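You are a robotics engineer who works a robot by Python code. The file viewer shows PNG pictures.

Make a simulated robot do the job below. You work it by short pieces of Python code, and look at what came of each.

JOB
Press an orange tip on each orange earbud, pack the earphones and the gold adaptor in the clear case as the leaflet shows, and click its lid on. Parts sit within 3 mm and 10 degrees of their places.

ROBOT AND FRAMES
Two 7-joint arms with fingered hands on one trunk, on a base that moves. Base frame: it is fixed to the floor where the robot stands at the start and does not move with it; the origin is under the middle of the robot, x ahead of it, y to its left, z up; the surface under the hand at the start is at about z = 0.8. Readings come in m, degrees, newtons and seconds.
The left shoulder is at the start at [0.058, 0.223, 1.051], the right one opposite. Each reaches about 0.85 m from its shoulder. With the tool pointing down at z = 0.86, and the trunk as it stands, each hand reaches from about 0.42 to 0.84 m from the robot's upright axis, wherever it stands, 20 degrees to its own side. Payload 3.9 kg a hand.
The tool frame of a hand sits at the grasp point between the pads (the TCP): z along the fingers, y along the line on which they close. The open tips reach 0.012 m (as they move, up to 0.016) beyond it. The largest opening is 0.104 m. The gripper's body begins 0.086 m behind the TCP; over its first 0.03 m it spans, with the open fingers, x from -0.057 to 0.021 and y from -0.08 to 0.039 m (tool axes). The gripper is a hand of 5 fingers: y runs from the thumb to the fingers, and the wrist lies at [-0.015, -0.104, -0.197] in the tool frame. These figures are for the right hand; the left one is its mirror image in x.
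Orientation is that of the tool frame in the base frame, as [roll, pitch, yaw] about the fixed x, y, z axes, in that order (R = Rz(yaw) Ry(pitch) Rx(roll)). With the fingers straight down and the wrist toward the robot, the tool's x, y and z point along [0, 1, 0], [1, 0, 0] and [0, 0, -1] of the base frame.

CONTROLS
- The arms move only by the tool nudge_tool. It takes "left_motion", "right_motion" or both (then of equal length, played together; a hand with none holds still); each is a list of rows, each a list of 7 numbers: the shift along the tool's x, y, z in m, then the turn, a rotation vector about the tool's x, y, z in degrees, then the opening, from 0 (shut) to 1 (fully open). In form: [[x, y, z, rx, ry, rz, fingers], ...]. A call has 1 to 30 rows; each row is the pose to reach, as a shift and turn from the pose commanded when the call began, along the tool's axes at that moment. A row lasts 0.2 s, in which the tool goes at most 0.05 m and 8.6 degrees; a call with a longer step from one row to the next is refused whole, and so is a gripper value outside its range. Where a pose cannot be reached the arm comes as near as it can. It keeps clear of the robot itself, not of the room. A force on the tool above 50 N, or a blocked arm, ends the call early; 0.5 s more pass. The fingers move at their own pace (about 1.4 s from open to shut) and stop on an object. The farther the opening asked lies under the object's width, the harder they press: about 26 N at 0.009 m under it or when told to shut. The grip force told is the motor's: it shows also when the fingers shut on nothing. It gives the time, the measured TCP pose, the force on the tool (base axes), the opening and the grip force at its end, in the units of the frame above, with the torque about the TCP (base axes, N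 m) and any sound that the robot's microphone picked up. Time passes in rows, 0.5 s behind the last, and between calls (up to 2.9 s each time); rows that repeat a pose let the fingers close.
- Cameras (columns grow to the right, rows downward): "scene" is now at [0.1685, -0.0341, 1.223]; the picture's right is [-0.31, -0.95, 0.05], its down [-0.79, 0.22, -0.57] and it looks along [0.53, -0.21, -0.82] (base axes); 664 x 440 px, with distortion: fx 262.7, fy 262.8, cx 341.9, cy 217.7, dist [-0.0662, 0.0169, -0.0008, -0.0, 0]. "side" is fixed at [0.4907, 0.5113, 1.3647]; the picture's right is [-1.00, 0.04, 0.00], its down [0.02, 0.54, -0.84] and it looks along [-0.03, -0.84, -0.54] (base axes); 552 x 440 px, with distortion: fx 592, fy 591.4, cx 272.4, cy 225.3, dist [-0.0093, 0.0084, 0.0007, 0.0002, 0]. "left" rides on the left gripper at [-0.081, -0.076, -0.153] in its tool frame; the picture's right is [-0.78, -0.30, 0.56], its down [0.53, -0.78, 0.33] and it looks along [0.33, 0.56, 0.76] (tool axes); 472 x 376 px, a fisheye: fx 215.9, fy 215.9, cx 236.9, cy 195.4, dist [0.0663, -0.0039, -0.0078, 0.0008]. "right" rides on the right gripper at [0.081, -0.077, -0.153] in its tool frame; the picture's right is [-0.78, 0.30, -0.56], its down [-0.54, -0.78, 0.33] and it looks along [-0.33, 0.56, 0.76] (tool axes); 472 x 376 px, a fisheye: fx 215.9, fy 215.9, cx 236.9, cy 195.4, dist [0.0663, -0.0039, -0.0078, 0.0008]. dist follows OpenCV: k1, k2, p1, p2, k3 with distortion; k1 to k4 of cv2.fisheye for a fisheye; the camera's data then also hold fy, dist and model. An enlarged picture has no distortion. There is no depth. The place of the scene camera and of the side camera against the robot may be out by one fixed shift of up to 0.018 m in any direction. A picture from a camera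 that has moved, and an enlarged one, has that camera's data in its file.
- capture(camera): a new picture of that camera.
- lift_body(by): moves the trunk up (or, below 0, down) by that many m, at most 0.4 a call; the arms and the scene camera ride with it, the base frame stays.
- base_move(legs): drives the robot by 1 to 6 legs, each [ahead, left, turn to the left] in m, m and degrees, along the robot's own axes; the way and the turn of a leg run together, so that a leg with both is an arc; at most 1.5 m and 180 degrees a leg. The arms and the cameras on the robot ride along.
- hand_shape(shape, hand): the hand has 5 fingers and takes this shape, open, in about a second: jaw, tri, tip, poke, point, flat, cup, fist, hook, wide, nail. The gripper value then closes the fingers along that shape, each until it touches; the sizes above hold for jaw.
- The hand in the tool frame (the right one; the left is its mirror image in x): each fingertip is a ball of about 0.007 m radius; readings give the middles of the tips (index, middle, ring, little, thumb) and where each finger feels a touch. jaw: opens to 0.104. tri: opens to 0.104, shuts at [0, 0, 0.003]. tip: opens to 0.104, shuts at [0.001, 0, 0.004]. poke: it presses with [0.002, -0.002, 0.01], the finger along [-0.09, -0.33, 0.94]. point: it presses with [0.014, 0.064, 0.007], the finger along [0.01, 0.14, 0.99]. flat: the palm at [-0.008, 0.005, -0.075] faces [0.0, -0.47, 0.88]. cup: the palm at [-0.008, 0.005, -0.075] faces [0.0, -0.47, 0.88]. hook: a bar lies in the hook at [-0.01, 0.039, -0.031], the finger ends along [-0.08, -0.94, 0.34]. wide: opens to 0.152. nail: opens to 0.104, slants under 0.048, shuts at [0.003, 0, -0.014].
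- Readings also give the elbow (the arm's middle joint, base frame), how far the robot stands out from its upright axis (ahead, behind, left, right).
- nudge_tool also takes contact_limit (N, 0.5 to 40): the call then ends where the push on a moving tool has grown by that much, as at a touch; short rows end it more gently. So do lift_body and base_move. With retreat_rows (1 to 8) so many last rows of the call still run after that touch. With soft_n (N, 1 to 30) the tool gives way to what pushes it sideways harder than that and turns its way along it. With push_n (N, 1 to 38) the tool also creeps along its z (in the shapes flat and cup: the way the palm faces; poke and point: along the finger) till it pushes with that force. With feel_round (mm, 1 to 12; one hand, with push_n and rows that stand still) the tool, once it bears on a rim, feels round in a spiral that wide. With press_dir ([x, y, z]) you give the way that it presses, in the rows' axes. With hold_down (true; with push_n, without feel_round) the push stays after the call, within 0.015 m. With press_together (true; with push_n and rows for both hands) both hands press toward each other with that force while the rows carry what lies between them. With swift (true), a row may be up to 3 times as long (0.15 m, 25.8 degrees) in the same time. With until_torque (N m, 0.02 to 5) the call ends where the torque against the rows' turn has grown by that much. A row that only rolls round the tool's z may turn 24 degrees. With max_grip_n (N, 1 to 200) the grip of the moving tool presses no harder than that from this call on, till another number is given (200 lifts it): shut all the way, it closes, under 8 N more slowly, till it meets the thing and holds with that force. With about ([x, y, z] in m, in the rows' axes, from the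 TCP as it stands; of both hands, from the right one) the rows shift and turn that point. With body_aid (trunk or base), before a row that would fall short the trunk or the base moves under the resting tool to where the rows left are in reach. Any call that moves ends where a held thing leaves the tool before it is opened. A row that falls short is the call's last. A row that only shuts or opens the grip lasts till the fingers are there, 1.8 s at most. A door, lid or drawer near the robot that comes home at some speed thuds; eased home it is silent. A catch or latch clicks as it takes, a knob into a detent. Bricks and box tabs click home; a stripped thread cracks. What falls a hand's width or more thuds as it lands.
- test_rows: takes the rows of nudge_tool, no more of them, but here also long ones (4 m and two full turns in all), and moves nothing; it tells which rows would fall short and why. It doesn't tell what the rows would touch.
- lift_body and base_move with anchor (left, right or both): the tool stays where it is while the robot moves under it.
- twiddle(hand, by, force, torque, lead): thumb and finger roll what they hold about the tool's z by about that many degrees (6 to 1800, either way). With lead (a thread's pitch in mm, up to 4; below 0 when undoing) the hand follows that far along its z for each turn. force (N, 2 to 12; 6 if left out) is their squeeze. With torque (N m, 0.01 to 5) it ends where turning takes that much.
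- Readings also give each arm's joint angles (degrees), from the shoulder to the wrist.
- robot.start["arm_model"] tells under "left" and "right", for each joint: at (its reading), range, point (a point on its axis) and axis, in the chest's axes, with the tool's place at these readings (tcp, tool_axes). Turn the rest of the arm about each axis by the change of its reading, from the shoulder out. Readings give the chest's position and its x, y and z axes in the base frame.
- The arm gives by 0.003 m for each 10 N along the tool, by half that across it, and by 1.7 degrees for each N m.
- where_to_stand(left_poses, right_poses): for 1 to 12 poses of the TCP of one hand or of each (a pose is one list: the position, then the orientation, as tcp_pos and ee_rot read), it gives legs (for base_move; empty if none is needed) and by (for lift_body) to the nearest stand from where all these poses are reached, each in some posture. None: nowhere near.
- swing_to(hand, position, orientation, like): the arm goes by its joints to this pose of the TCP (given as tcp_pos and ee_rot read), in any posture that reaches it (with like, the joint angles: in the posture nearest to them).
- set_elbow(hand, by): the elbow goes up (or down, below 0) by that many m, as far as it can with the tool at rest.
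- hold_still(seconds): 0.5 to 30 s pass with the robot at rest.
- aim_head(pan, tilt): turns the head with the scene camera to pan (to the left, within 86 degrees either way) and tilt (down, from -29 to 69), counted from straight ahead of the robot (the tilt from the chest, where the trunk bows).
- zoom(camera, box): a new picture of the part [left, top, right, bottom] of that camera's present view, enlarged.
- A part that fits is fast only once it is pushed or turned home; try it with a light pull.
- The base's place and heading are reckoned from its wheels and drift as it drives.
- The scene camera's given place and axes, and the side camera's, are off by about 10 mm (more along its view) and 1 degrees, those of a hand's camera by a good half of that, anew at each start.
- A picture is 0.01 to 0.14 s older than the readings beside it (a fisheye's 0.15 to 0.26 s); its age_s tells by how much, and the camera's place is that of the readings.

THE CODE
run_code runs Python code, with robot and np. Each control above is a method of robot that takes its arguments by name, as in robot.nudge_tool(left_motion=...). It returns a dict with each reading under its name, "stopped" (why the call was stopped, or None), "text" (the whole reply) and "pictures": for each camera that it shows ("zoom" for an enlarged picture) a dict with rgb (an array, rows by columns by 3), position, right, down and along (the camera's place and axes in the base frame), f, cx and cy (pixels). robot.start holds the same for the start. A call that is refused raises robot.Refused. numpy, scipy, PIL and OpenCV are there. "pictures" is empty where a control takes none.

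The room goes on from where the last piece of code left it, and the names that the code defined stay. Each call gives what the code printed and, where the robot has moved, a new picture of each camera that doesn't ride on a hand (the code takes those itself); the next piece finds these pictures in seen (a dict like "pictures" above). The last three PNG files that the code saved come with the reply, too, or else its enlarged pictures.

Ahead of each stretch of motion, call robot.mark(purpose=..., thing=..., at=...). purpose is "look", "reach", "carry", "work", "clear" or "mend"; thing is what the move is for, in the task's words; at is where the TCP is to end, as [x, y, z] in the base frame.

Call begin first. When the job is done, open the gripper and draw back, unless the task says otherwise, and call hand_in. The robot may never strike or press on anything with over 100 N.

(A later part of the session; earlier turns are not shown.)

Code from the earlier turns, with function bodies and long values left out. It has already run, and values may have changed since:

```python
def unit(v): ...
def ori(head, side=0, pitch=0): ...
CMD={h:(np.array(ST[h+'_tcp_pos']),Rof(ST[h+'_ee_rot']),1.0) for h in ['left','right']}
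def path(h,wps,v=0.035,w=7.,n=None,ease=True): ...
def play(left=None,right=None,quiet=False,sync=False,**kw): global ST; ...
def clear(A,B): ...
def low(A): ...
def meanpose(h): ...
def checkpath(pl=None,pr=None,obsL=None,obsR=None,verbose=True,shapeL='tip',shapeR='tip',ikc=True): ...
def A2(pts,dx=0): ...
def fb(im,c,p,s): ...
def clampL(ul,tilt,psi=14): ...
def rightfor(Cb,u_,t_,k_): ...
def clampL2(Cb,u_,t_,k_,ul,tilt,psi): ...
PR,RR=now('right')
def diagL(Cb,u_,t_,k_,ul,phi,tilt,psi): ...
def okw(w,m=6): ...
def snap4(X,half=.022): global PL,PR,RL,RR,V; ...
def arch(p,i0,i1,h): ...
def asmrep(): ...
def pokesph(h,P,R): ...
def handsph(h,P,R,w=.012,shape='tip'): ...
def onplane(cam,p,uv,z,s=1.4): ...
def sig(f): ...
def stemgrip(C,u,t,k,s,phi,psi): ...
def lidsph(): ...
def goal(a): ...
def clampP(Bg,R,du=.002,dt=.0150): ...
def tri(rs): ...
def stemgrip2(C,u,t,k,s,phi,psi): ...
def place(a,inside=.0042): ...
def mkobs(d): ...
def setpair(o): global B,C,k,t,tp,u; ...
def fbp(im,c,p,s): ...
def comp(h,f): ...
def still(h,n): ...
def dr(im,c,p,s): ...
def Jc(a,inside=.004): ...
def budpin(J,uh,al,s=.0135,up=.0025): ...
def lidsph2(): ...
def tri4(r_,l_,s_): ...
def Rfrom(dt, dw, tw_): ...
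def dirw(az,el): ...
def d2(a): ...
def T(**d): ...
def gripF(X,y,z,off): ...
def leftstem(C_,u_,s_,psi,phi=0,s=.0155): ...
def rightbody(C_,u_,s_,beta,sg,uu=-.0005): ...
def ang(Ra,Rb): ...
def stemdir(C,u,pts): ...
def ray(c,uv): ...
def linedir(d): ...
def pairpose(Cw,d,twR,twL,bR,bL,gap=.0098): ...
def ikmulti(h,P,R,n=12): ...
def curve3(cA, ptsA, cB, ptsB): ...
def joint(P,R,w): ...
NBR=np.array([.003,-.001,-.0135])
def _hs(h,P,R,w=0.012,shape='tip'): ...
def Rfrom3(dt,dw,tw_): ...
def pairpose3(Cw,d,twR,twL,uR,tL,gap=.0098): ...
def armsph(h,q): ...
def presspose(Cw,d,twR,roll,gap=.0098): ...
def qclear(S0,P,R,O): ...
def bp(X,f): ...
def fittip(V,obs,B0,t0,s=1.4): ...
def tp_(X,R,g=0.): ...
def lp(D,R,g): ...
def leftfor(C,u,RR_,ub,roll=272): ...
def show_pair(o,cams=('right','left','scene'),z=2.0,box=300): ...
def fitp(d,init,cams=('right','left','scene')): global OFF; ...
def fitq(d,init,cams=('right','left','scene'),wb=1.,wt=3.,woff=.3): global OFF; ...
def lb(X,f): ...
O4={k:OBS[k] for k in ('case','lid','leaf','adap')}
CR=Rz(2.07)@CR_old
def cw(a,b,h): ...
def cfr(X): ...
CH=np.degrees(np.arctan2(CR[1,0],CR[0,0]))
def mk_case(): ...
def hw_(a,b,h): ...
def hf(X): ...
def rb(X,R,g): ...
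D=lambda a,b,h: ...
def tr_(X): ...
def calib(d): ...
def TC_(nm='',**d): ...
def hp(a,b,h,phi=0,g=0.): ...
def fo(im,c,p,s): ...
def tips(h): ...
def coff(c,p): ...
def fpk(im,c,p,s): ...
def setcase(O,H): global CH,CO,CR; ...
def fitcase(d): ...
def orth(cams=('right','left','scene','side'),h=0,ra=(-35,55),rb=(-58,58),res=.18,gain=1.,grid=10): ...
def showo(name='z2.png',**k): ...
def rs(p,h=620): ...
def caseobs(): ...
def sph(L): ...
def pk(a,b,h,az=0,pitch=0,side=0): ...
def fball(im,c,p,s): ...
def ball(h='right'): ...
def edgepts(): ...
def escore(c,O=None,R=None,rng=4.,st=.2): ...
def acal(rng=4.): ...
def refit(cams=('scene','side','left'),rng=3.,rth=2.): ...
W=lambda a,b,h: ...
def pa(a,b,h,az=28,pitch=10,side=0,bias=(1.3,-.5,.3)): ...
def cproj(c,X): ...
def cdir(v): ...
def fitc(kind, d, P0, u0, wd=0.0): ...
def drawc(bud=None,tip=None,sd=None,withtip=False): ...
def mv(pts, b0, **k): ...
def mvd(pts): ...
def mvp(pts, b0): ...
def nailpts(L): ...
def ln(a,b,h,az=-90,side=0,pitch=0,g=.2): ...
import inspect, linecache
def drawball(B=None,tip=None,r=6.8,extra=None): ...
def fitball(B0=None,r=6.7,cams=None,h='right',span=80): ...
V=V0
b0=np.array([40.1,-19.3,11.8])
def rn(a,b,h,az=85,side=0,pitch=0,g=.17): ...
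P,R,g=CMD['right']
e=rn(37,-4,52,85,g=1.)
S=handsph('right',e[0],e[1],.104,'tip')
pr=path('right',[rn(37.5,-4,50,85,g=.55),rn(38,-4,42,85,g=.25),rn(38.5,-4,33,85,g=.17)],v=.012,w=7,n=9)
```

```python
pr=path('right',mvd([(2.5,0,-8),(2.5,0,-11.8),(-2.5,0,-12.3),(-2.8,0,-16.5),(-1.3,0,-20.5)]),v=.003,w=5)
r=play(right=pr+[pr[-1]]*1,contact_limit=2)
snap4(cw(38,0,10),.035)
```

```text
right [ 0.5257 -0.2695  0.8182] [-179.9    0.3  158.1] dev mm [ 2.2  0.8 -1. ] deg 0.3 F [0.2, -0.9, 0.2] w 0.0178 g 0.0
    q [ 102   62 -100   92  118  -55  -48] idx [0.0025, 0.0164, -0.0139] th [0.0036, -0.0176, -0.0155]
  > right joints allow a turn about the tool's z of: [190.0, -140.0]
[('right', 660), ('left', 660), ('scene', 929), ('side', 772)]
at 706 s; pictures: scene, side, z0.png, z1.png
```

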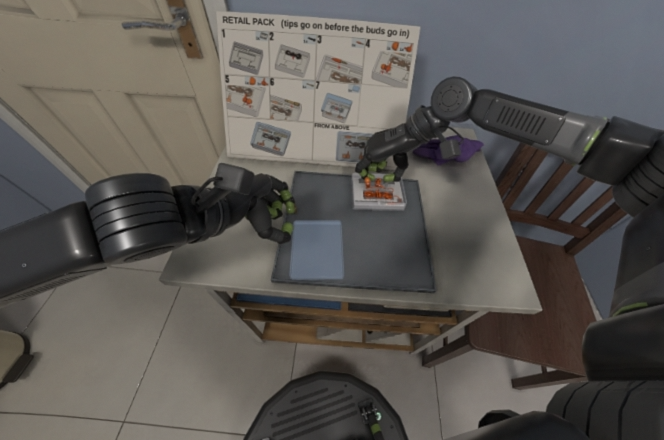

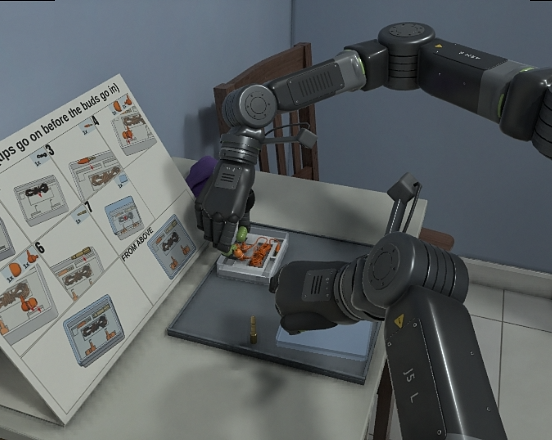

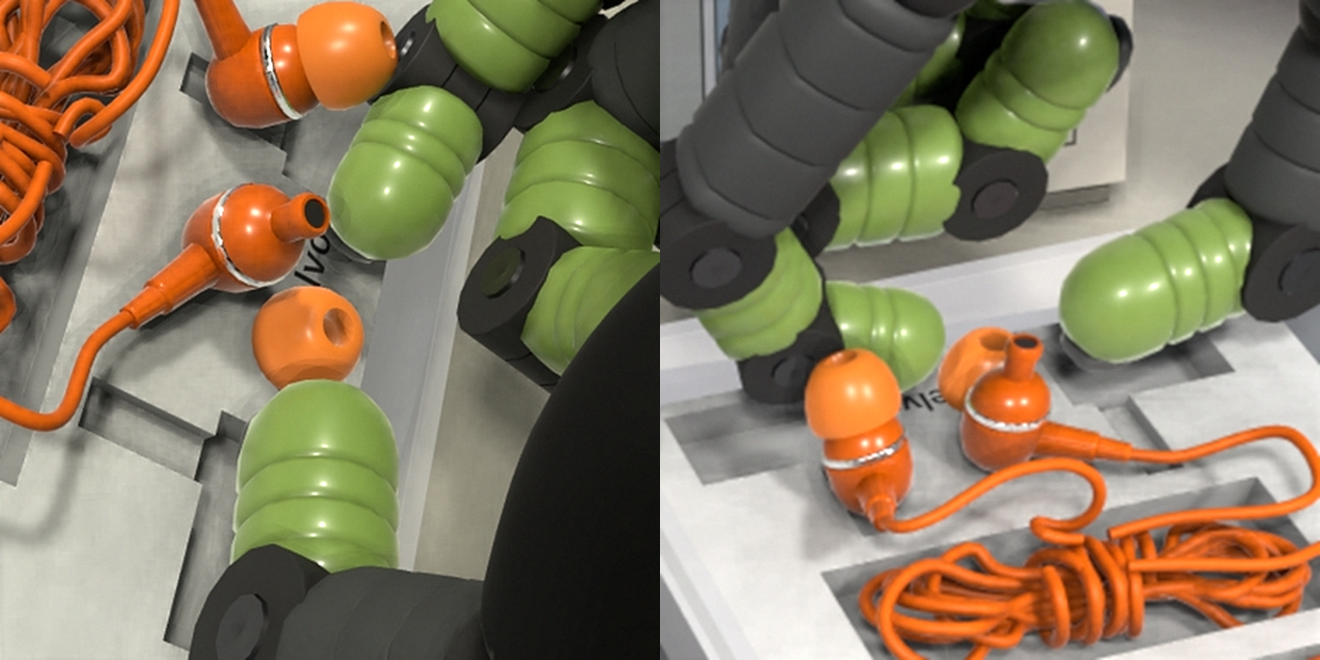

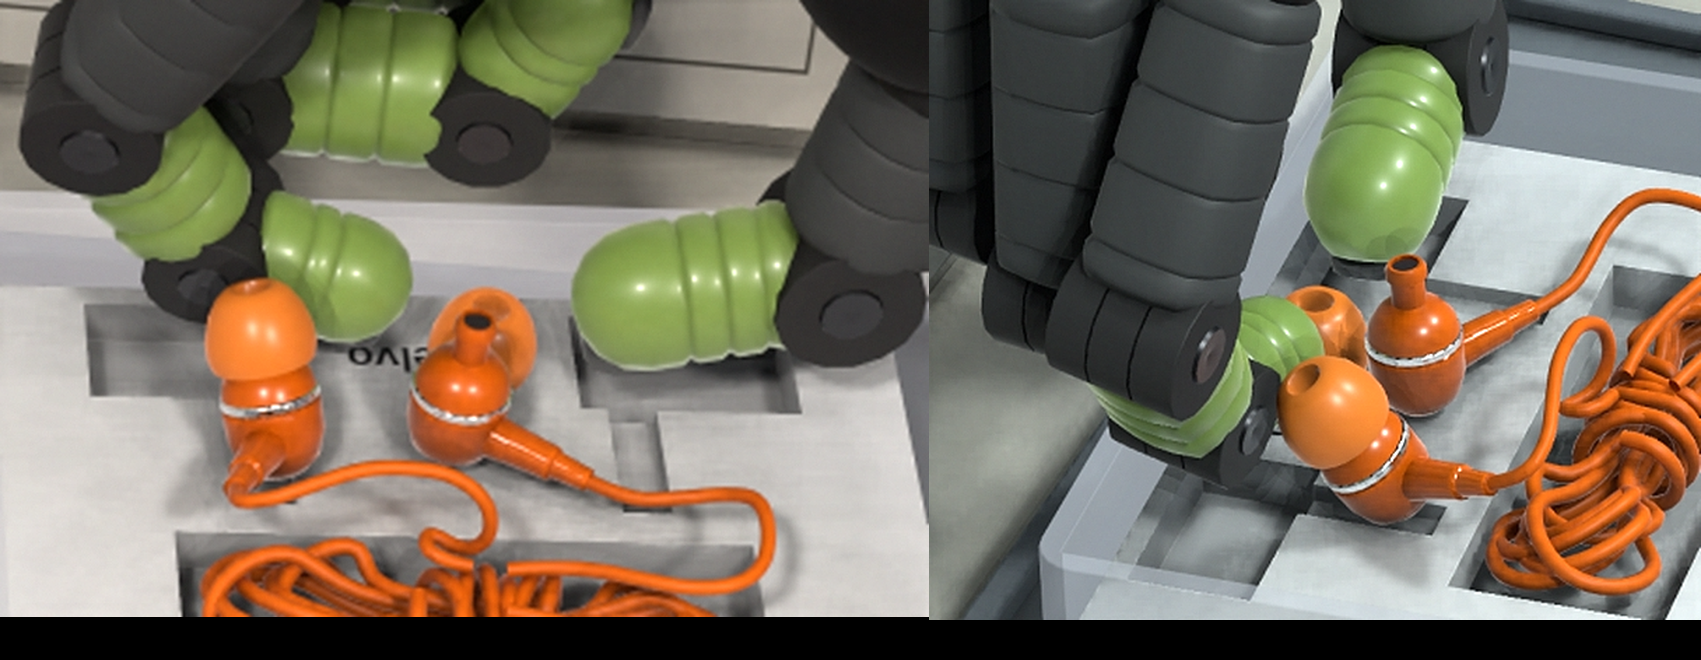

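```python
H=TC_('hole',right=(338,323),left=(995,341),side=(1318,299),scene=(485,305))
Fi=TC_('idx',right=(391,196),left=(886,336),scene=(349,278),side=(1266,352))
Ft=TC_('th',right=(318,460),left=(1117,303),scene=(645,296),side=(1372,196))
TC_('thknuckle face',right=(243,628),scene=(853,318),left=(1306,270),side=(1489,70))
print('kin tips',tips('right'),'cmd NB',cfr(CMD['right'][0]+CMD['right'][1]@NBR))
e=unit(Fi-Ft);o_=(H-Ft)-e*((H-Ft)@e);print('hole off line',np.round(o_@CR*1e3,1),'along',((H-(Fi+Ft)/2)@e)*1e3)
```

```text
hole [38.8 -3.4  9.9] [-0.2  0.1 -0.2 -0.1  0.  -0.2 -0.   0. ]
idx [40.1 12.6 13. ] [-0.3 -0.1  0.4  0.3 -0.2 -0.4 -0.4 -0.1]
th [ 37.7 -20.5  13.3] [-0.4  0.2 -0.1 -0.1 -0.4 -0.1  0.  -0.3]
thknuckle face [ 29.2 -41.4  19.8] [-0.6  0.6 -0.5 -0.6 -0.9  0.4  0.6 -1. ]
kin tips [array([39.5, 15.3, 12.6]), array([ 35.5, -18.4,  14.2])] cmd NB [37.  -3.9 12.5]
hole off line [-0.1 -0.  -3.2] along 0.5699932838787652
at 706 s; pictures: none, as the robot has not moved
```

```python
pr=path('right',mvd([(0,1.2,-2),(0,1.3,-3.8)]),v=.002,w=5)
r=play(right=pr,contact_limit=2.5)
r=play(right=still('right',5),push_n=2.0,sync=True)
snap4(cw(38,-2,6),.028)
```

```text
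right [ 0.5256 -0.2672  0.8141] [-179.9    0.3  158.1] dev mm [ 1.7  1.9 -1.3] deg 0.3 F [-0.6, -0.6, 0.2] w 0.0177 g 0.1
    q [ 102   62 -100   92  118  -54  -48] idx [0.0025, 0.0164, -0.0139] th [0.0036, -0.0176, -0.0155]
  > right joints allow a turn about the tool's z of: [190.0, -140.0]
right [ 0.5258 -0.2678  0.8125] [-179.9    0.3  158.1] dev mm [0. 0. 0.] deg 0.0 F [0.8, 0.4, 1.8] w 0.0183 g 0.0
    q [ 101   62 -100   92  118  -54  -49] idx [0.0025, 0.0164, -0.0139] th [0.0036, -0.0176, -0.0155]
  > left_mean force: [0.14, -0.19, -0.13]
  > right_mean force: [-0.37, -0.03, 0.61]
  > right_touch: [[0.0061, 0.0141, -0.0074], -, -, -, -]
  > right joints allow a turn about the tool's z of: [190.0, -140.0]
[('right', 660), ('left', 660), ('scene', 929), ('side', 772)]
at 708 s; pictures: scene, side, z0.png, z1.png
```

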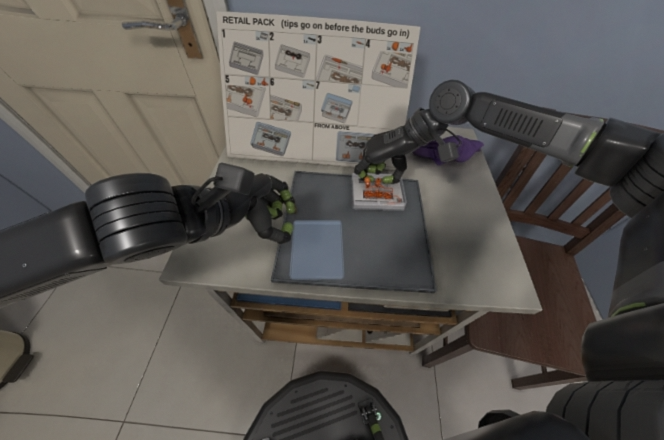

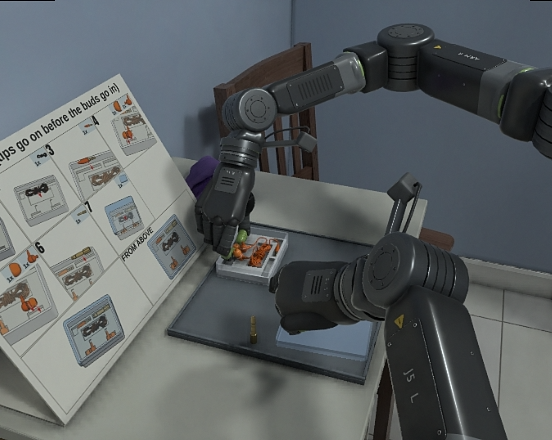

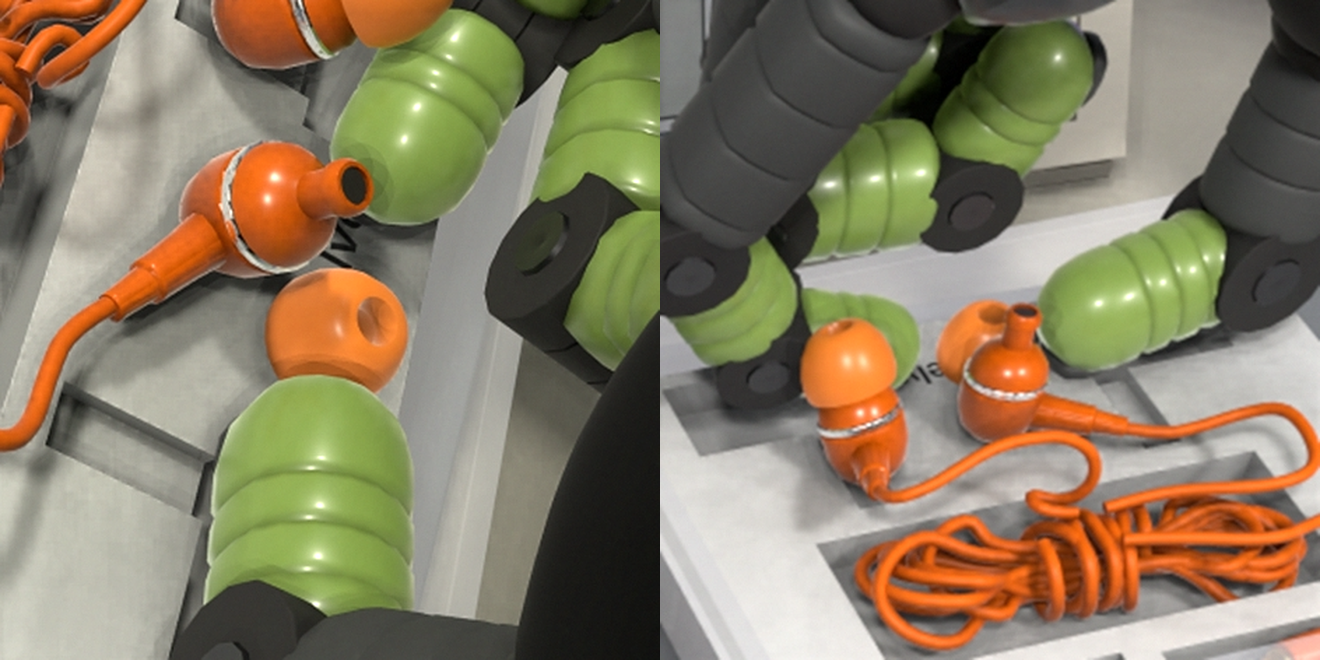

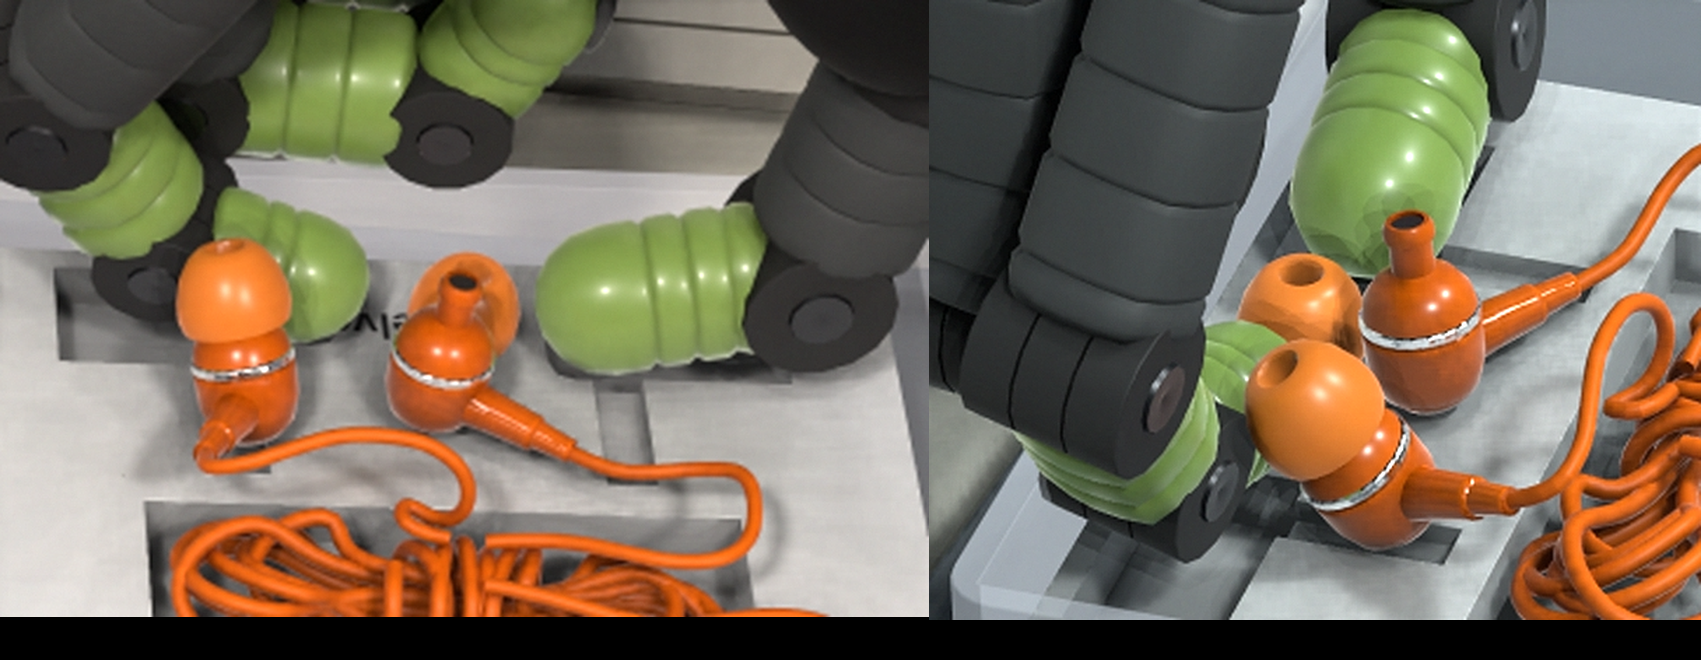

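```python
H=TC_('hole',right=(375,320),left=(992,314),side=(1301,273),scene=(465,270))
Fi=TC_('idx',right=(406,150),left=(862,336),scene=(307,280))
Ft=TC_('th',right=(312,472),left=(1094,312),scene=(609,302),side=(1374,192))
e=unit(Fi-Ft);o_=(H-Ft)-e*((H-Ft)@e);print('hole off line',np.round(o_@CR*1e3,1),'along',((H-(Fi+Ft)/2)@e)*1e3)
dx=float(np.clip((o_@CR)[0],-.001,.001))
P0,R0c,g0=CMD['right'];P1=P0+CR[:,0]*dx*(abs(dx)>.0005)
robot.mark(purpose='reach',thing='loose orange tip',at=P1.tolist())
r=play(right=[(P1,R0c,g0)]+[(P1,R0c,0.)]*6,push_n=2.5,max_grip_n=5,sync=True)
snap4(cw(38,-2,6),.028)
```

```text
hole [40.6 -4.3  8.5] [ 0.  -0.5  0.1  0.2 -0.6 -0.   0.6  0.2]
idx [42.2 13.8  6.5] [ 0.5  0.1  0.6  1.2 -0.3 -1. ]
th [ 38.1 -19.5   7.4] [-0.2 -0.1  0.5 -0.  -0.1 -0.4 -0.3  0.4]
hole off line [ 0.6 -0.   1.5] along -1.3798777067709938
right [ 0.5257 -0.2683  0.8134] [-179.9    0.3  158.1] dev mm [0. 0. 0.] deg 0.0 F [0.2, 1.6, 1.8] w 0.0066 g 5.4
    q [ 101   62 -100   92  118  -54  -49] idx [0.0042, 0.0095, -0.0135] th [0.0014, -0.0136, -0.0153]
  > left_mean force: [0.19, -0.09, -0.03]
  > right_mean force: [0.41, 0.94, 2.91]
  > right_touch: [[0.0031, 0.0064, -0.0072], -, -, -, [0.001, -0.007, -0.0106]]
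  > right joints allow a turn about the tool's z of: [190.0, -140.0]
[('right', 660), ('left', 660), ('scene', 929), ('side', 772)]
at 710 s; pictures: scene, side, z0.png, z1.png
```

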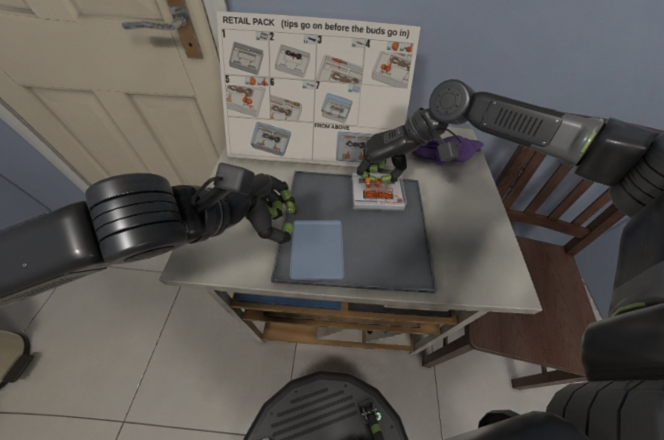

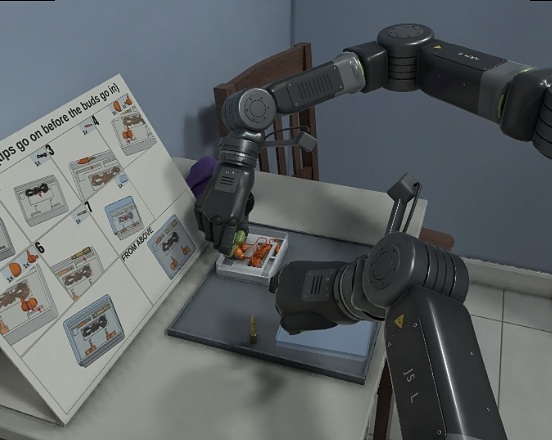

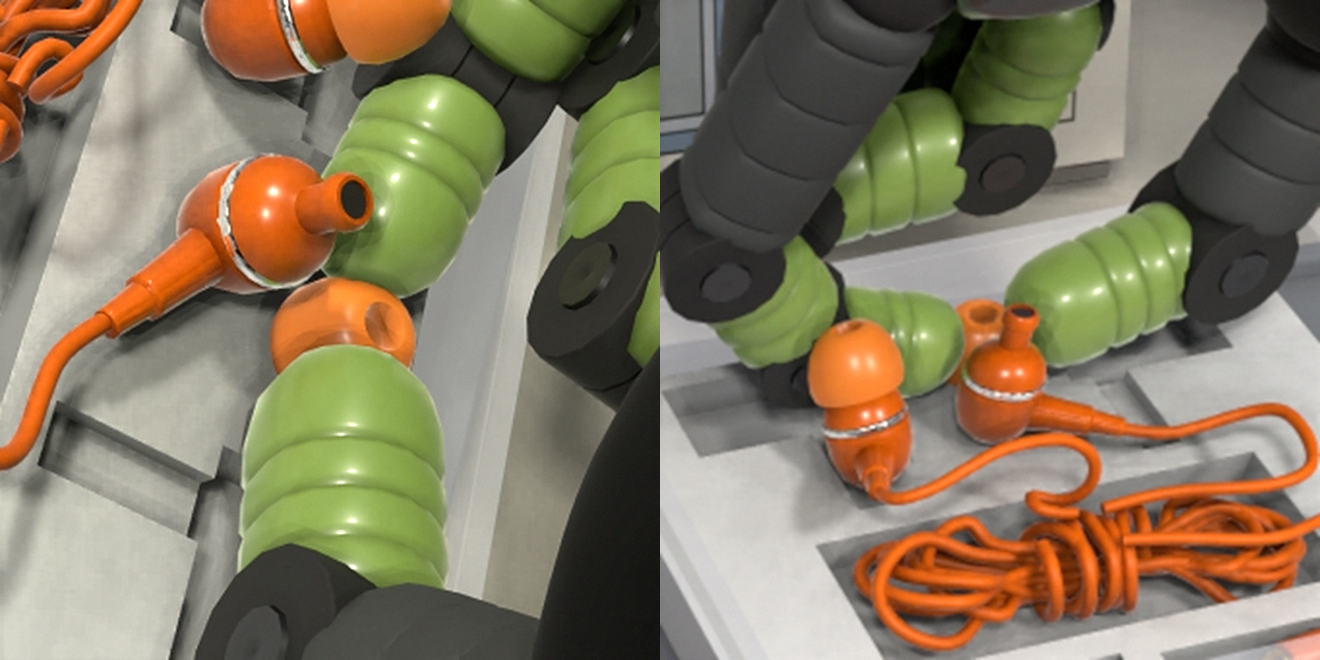

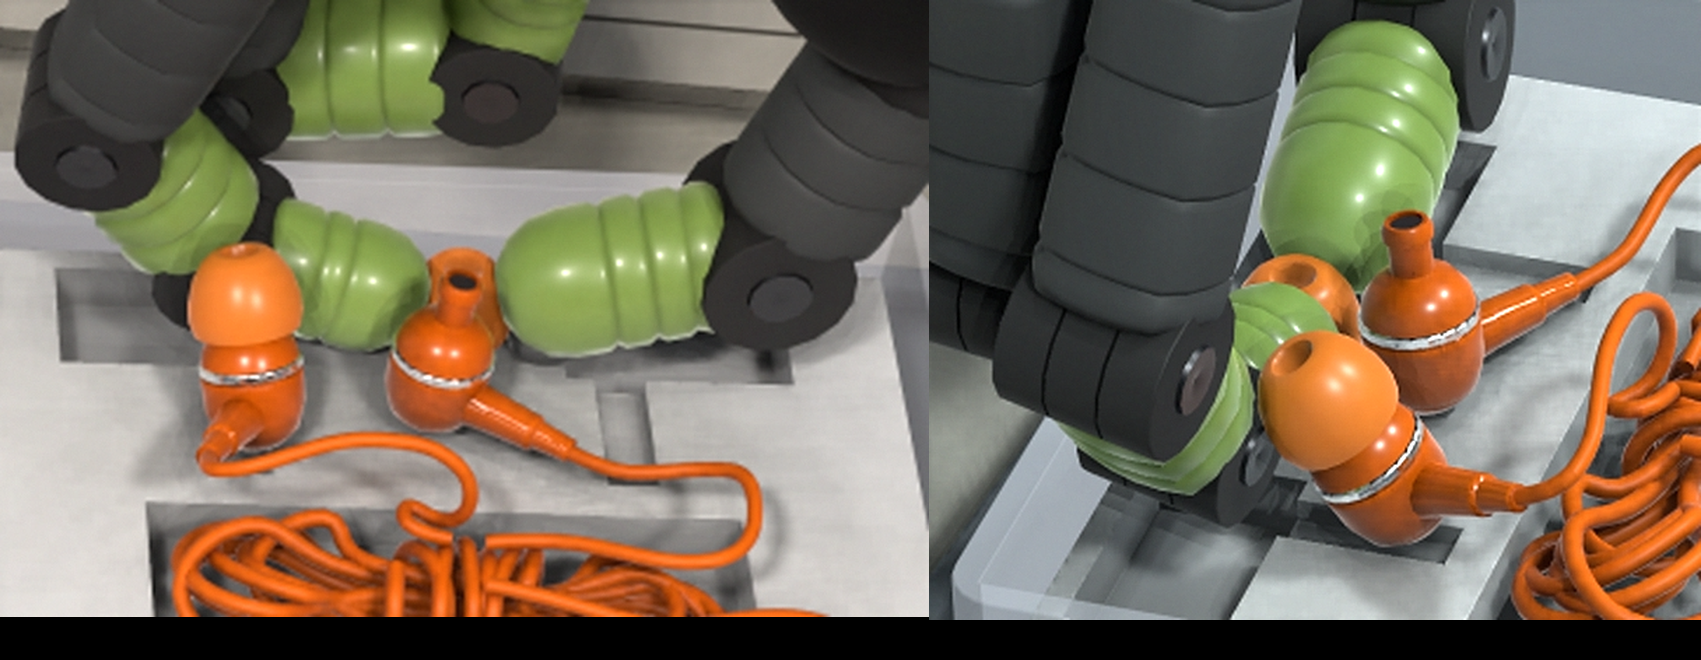

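```python
P0,R0c,_=CMD['right'];CMD['right']=(P0,R0c,0.)
pr=path('right',mvd([(.5,0,5),(1.0,0,14),(1.0,0,27)]),v=.006,w=5)
robot.mark(purpose='carry',thing='loose orange tip, to the left earbud',at=pr[-1][0].tolist())
r=play(right=pr+[pr[-1]]*1)
snap4(cw(38,-2,22),.028)
```

```text
right [ 0.5253 -0.2689  0.838 ] [-179.9    0.3  158.1] dev mm [-1.4 -0.3 -2.4] deg 0.0 F [0.6, 0.1, 0.9] w 0.0062 g 5.1
    q [103  62 -98  92 118 -58 -47] idx [0.0042, 0.0095, -0.0135] th [0.0027, -0.0123, -0.0148]
  > right_touch: [[0.0009, 0.0045, -0.009], -, -, -, [0.0019, -0.0067, -0.0102]]
  > right joints allow a turn about the tool's z of: [200.0, -140.0]
[('right', 660), ('left', 660), ('scene', 929), ('side', 772)]
at 712 s; pictures: scene, side, z0.png, z1.png
```

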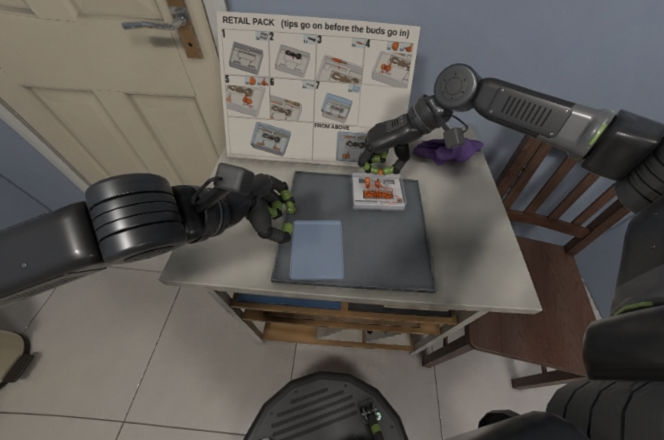

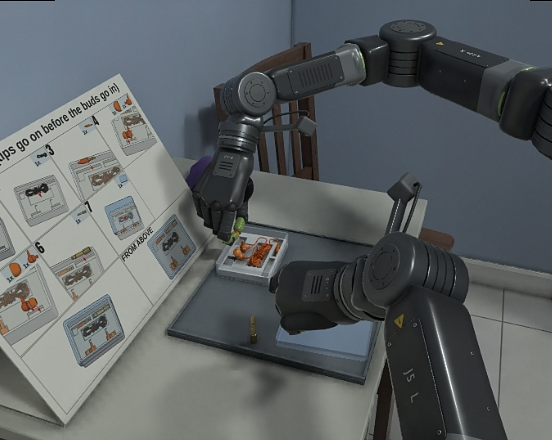

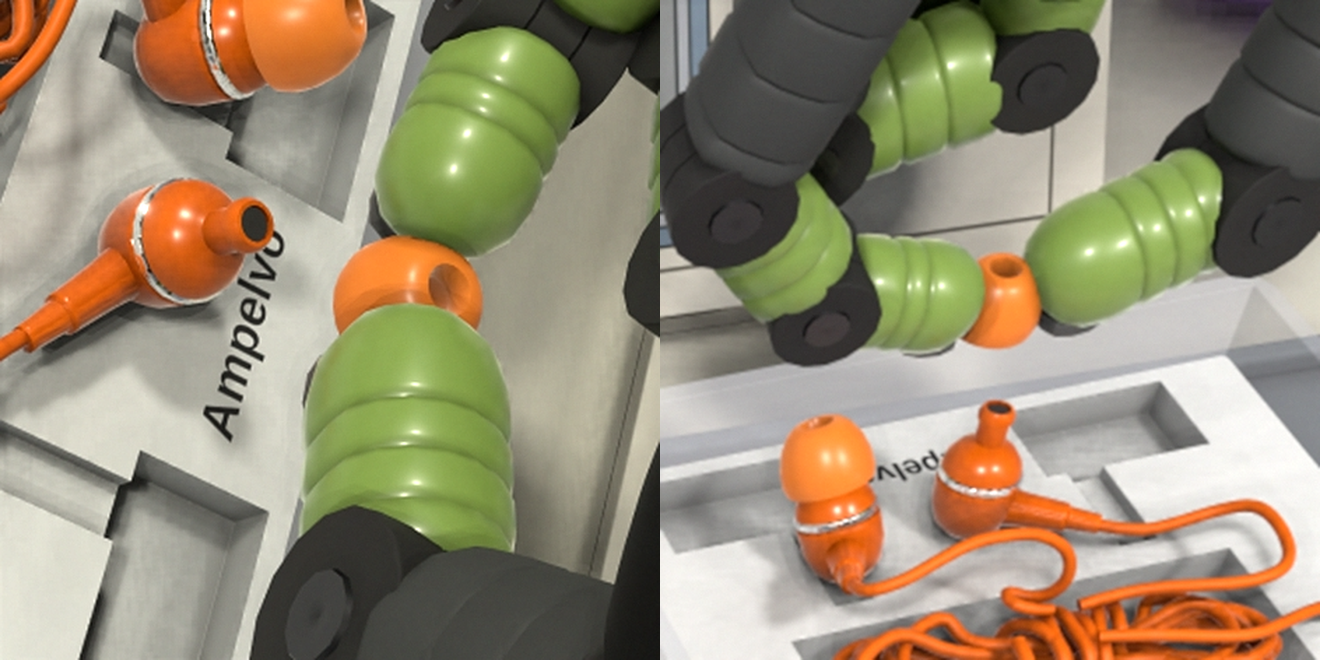

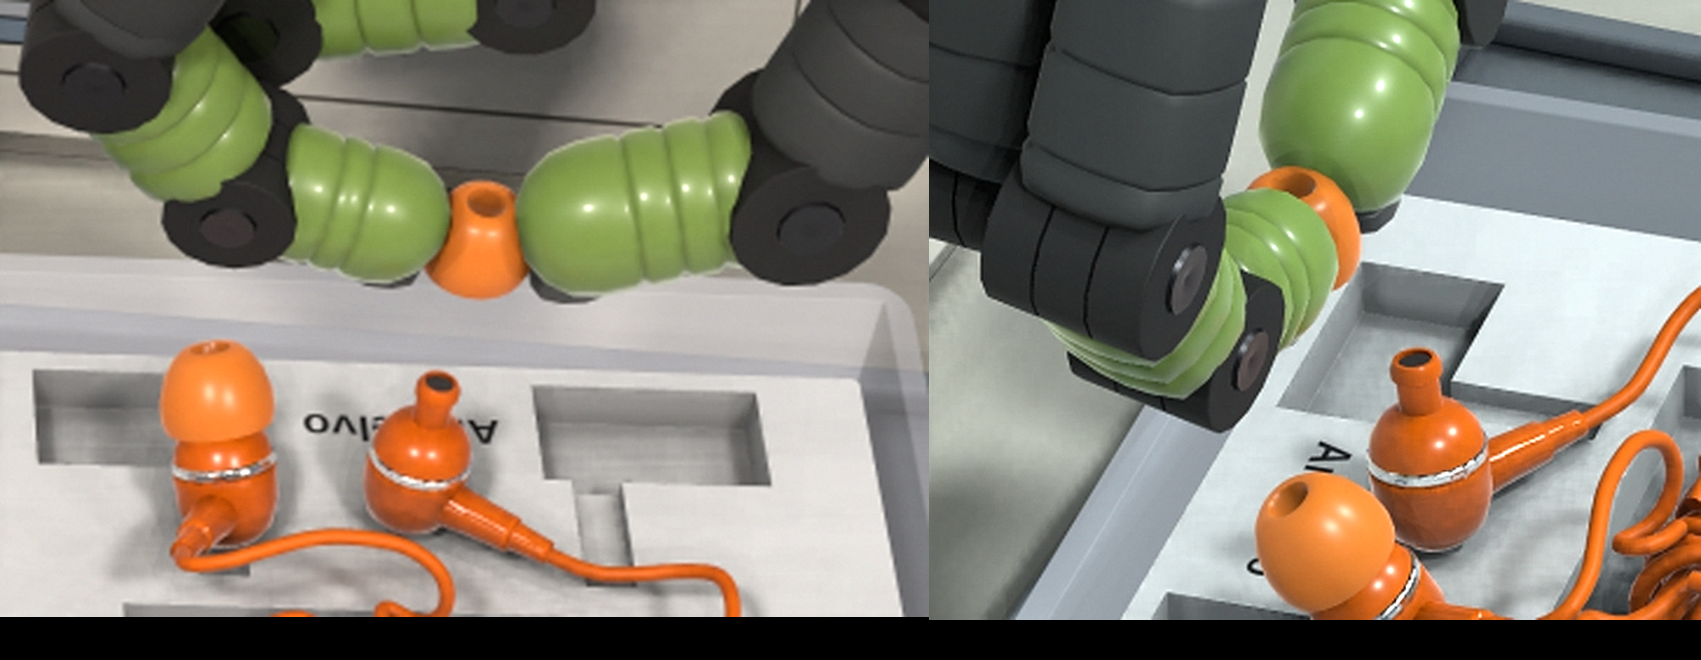

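```python
V0=V;snap4(cw(20,-10,0),.05);refit();V=V0
tp=fitc('tip',{'right':{'hole':[(449,286)],'sil':[(333,300),(338,272),(360,247),(395,236),(470,268),(483,300),(480,325),(338,328)]},
'left':{'hole':[(1007,267)],'sil':[(965,340),(985,348),(1010,347),(1032,335),(1041,312),(1000,253),(1020,257)]},
'scene':{'hole':[(485,202)],'sil':[(426,268),(440,289),(480,299),(515,289),(531,268),(465,184),(500,183)]},
'side':{'hole':[(1298,184)],'sil':[(1255,185),(1280,168),(1330,177),(1352,205),(1361,245),(1352,278),(1300,338)]}},(40,-3.5,25),(0,0,1))
print('in tool',((tp[0]-PR)@RR*1e3).round(1),(tp[1]@RR).round(3))
Nz=TC_('nozL',right=(256,222),left=(999,408),side=(1415,357),scene=(439,381))
TC_('bodyL',right=(168,243),left=(977,489),side=(1430,467),scene=(417,470))
drawc(tip=tp)
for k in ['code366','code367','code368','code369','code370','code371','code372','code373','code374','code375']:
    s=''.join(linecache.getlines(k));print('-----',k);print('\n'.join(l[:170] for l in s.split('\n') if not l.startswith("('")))
```

```text
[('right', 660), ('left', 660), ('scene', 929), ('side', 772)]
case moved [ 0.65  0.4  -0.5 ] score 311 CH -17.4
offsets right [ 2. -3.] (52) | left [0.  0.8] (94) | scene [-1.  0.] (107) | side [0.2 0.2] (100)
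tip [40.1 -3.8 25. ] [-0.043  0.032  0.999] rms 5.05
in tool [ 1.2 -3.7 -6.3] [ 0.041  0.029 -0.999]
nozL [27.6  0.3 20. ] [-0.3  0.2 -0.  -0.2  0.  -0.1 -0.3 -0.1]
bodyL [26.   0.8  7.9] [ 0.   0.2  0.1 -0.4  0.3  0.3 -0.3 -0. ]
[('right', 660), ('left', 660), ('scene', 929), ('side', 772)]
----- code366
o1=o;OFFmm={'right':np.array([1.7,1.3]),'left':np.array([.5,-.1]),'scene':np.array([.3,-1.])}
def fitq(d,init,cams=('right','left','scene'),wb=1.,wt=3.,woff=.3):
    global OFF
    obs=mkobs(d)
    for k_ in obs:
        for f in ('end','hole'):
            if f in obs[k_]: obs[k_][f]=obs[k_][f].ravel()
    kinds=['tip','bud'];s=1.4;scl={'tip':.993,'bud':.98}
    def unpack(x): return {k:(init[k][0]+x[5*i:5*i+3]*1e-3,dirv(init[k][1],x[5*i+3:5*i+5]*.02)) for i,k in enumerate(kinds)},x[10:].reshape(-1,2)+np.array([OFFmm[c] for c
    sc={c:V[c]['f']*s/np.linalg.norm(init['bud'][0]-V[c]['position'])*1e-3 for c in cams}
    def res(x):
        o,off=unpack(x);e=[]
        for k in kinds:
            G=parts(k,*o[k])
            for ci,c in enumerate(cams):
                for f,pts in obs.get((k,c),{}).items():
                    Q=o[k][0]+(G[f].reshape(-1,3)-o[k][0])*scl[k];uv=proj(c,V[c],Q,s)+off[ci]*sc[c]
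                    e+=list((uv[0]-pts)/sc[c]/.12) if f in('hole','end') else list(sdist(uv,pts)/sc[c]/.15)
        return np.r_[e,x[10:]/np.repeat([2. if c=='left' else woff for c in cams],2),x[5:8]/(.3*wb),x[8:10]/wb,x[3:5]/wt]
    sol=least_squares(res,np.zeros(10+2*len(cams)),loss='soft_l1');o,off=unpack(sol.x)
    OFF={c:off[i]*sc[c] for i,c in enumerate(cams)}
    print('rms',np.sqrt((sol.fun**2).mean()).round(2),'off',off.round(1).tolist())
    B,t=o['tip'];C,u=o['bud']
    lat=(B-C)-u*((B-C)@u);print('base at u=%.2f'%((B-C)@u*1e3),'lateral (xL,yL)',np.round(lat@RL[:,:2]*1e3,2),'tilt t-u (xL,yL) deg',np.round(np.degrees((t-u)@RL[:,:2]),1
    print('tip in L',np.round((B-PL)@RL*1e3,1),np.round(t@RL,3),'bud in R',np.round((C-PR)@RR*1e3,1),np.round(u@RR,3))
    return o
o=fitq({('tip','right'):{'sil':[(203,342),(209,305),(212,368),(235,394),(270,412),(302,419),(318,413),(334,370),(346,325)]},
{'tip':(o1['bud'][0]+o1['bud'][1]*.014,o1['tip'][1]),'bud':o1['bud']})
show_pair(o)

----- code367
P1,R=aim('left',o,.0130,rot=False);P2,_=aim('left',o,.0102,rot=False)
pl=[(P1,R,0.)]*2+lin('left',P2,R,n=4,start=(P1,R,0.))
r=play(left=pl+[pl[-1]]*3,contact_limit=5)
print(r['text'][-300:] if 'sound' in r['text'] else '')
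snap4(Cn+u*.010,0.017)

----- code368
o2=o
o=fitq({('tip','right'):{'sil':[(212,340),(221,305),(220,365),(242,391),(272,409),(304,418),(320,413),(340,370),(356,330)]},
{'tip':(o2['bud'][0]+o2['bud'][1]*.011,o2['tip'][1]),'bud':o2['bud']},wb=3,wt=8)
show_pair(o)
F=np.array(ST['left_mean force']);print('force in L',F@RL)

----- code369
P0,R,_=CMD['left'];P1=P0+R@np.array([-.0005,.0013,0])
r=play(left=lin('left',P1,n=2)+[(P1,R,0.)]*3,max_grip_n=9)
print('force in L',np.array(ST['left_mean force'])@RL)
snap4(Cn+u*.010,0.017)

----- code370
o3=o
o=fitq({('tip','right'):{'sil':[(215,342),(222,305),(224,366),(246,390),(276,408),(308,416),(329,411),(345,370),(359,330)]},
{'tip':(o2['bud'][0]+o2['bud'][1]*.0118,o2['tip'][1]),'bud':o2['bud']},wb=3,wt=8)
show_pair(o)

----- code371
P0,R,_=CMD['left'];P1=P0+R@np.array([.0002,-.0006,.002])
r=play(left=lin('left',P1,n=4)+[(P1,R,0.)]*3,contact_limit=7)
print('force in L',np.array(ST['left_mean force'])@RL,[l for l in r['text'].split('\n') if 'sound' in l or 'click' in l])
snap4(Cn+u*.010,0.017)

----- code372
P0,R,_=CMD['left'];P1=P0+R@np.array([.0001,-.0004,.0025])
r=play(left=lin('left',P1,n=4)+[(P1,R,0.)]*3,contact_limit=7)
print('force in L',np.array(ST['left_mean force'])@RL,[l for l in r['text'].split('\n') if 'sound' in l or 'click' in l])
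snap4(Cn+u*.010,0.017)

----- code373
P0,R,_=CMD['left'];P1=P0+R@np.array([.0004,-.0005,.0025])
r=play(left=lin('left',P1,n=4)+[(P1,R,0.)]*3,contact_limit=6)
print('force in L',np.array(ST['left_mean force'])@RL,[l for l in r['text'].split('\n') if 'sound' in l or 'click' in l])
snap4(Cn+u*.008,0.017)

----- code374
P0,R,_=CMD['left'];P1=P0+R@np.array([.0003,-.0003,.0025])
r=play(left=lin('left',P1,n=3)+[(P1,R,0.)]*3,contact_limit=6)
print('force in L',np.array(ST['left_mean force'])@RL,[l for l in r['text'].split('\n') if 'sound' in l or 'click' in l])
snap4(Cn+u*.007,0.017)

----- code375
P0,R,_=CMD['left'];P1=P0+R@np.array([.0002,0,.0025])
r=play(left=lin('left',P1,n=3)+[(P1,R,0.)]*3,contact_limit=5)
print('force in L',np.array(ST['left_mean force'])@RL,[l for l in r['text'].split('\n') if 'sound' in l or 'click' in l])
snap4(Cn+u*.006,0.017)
at 712 s; pictures: z0.png, z1.png
```

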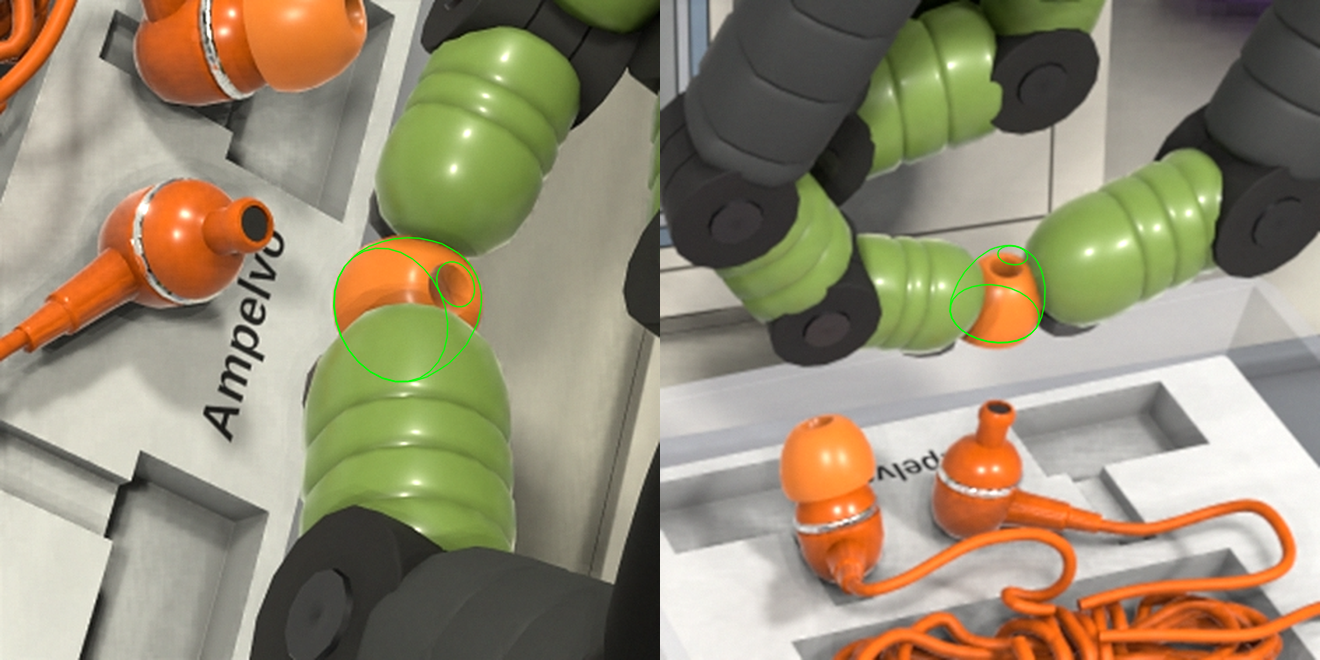

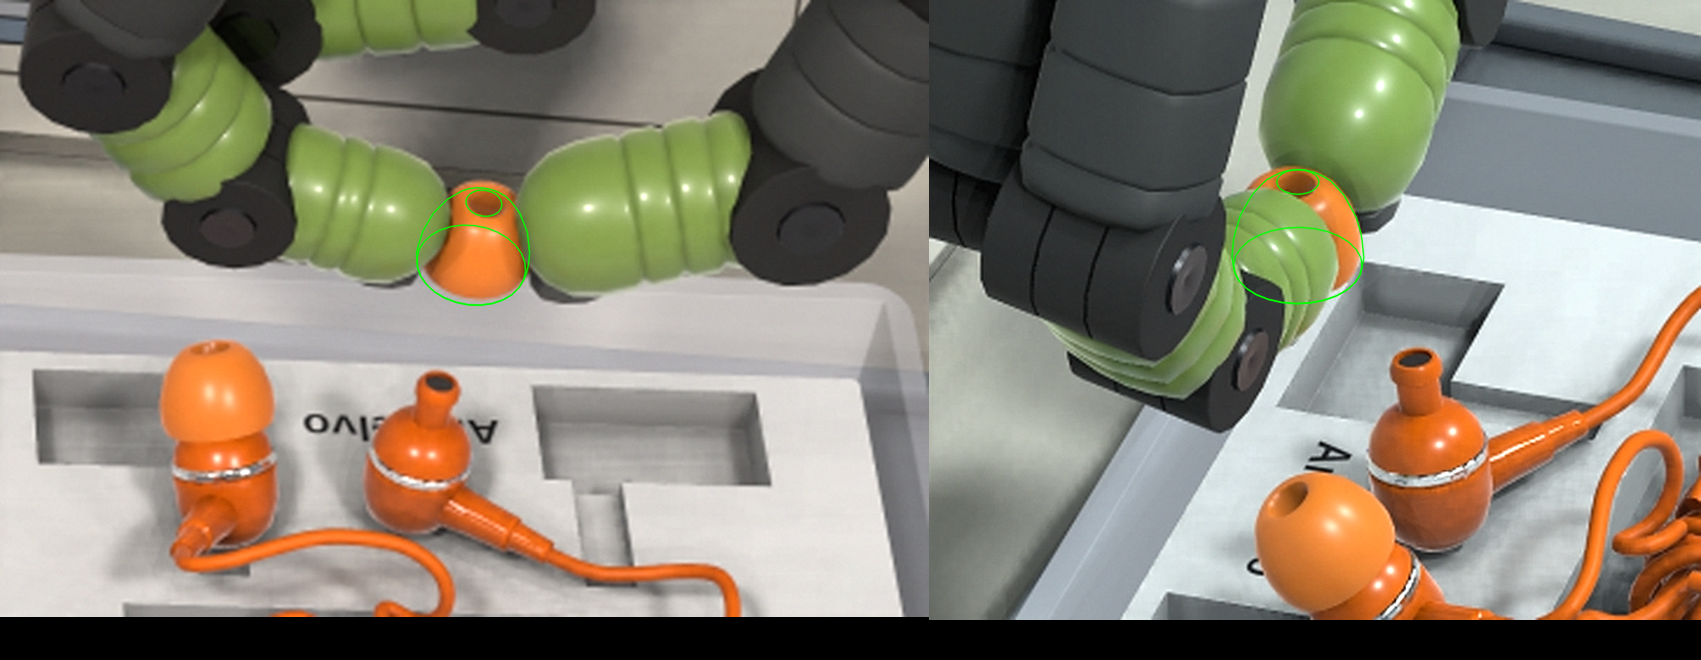

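```python
BT=np.array([.002,-.0022,-.0063])
def rt(X,az=45,side=0,pitch=0):
    R=ori(CH+az,side,pitch);return (X-R@BT,R,0.)
P0,R0c,_=CMD['right'];Xc=P0+R0c@BT;print(cfr(Xc))
d=np.array([27.4,.3,24.5])-np.array([40.1,-3.8,25.])
pr=path('right',[rt(Xc+CR@(d*[.5,.5,0]+[0,0,2.5])*1e-3,65),rt(Xc+CR@(d+[0,0,1.5])*1e-3,47),rt(Xc+CR@(d+[0,0,-1])*1e-3,45)],v=.006,w=6)
checkpath(None,pr,None,dict(O4,budR=sph([(30.5,23,15.3,6.2)])),shapeL='nail',shapeR='nail')
r=play(right=pr+[pr[-1]]*2)
snap4(cw(20,-10,0),.05);refit();snap4(cw(27,0,19),.02)
```

```text
[39.7 -2.7 26.5]
8 rows {'r-case': (18.7, 0), 'r-lid': (120.7, 7), 'r-leaf': (30.7, 0), 'r-adap': (149.1, 0), 'r-budR': (8.5, 7), 'r-low': (37.4, 7), 'r-ikerr': (-0.0, 7), 'r-margin': (32.2, 7), 'r-tab': (158.0, 7), 'hands': (161.5, 7)} {'left': [82, 33, -74, 126, 51, -64, 90], 'right': [81, 67, -70, 112, 73, -59, 18]}
right [ 0.515  -0.2626  0.8375] [179.8  -0.3 117.6] dev mm [-0.9  0.3 -1.4] deg 0.4 F [0.0, -0.8, 0.1] w 0.0062 g 4.9
    q [ 113   68 -108  113   79  -47   22] idx [0.0042, 0.0095, -0.0135] th [0.0027, -0.0123, -0.0148]
  > left_mean force: [-0.5, -0.15, 0.51]
  > right_mean force: [-0.32, -0.62, -0.07]
  > right_touch: [[0.001, 0.0043, -0.0088], -, -, -, [0.002, -0.0074, -0.0101]]
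  > right joints allow a turn about the tool's z of: [150.0, -180.0]
[('right', 660), ('left', 660), ('scene', 929), ('side', 772)]
case moved [-0.06  0.15 -0.12] score 271 CH -17.6
offsets right [ 0.6 -2. ] (57) | left [0.  0.8] (82) | scene [-0.8  0.2] (92) | side [0.2 0. ] (89)
[('right', 660), ('left', 660), ('scene', 929), ('side', 772)]
at 714 s; pictures: scene, side, z0.png, z1.png
```

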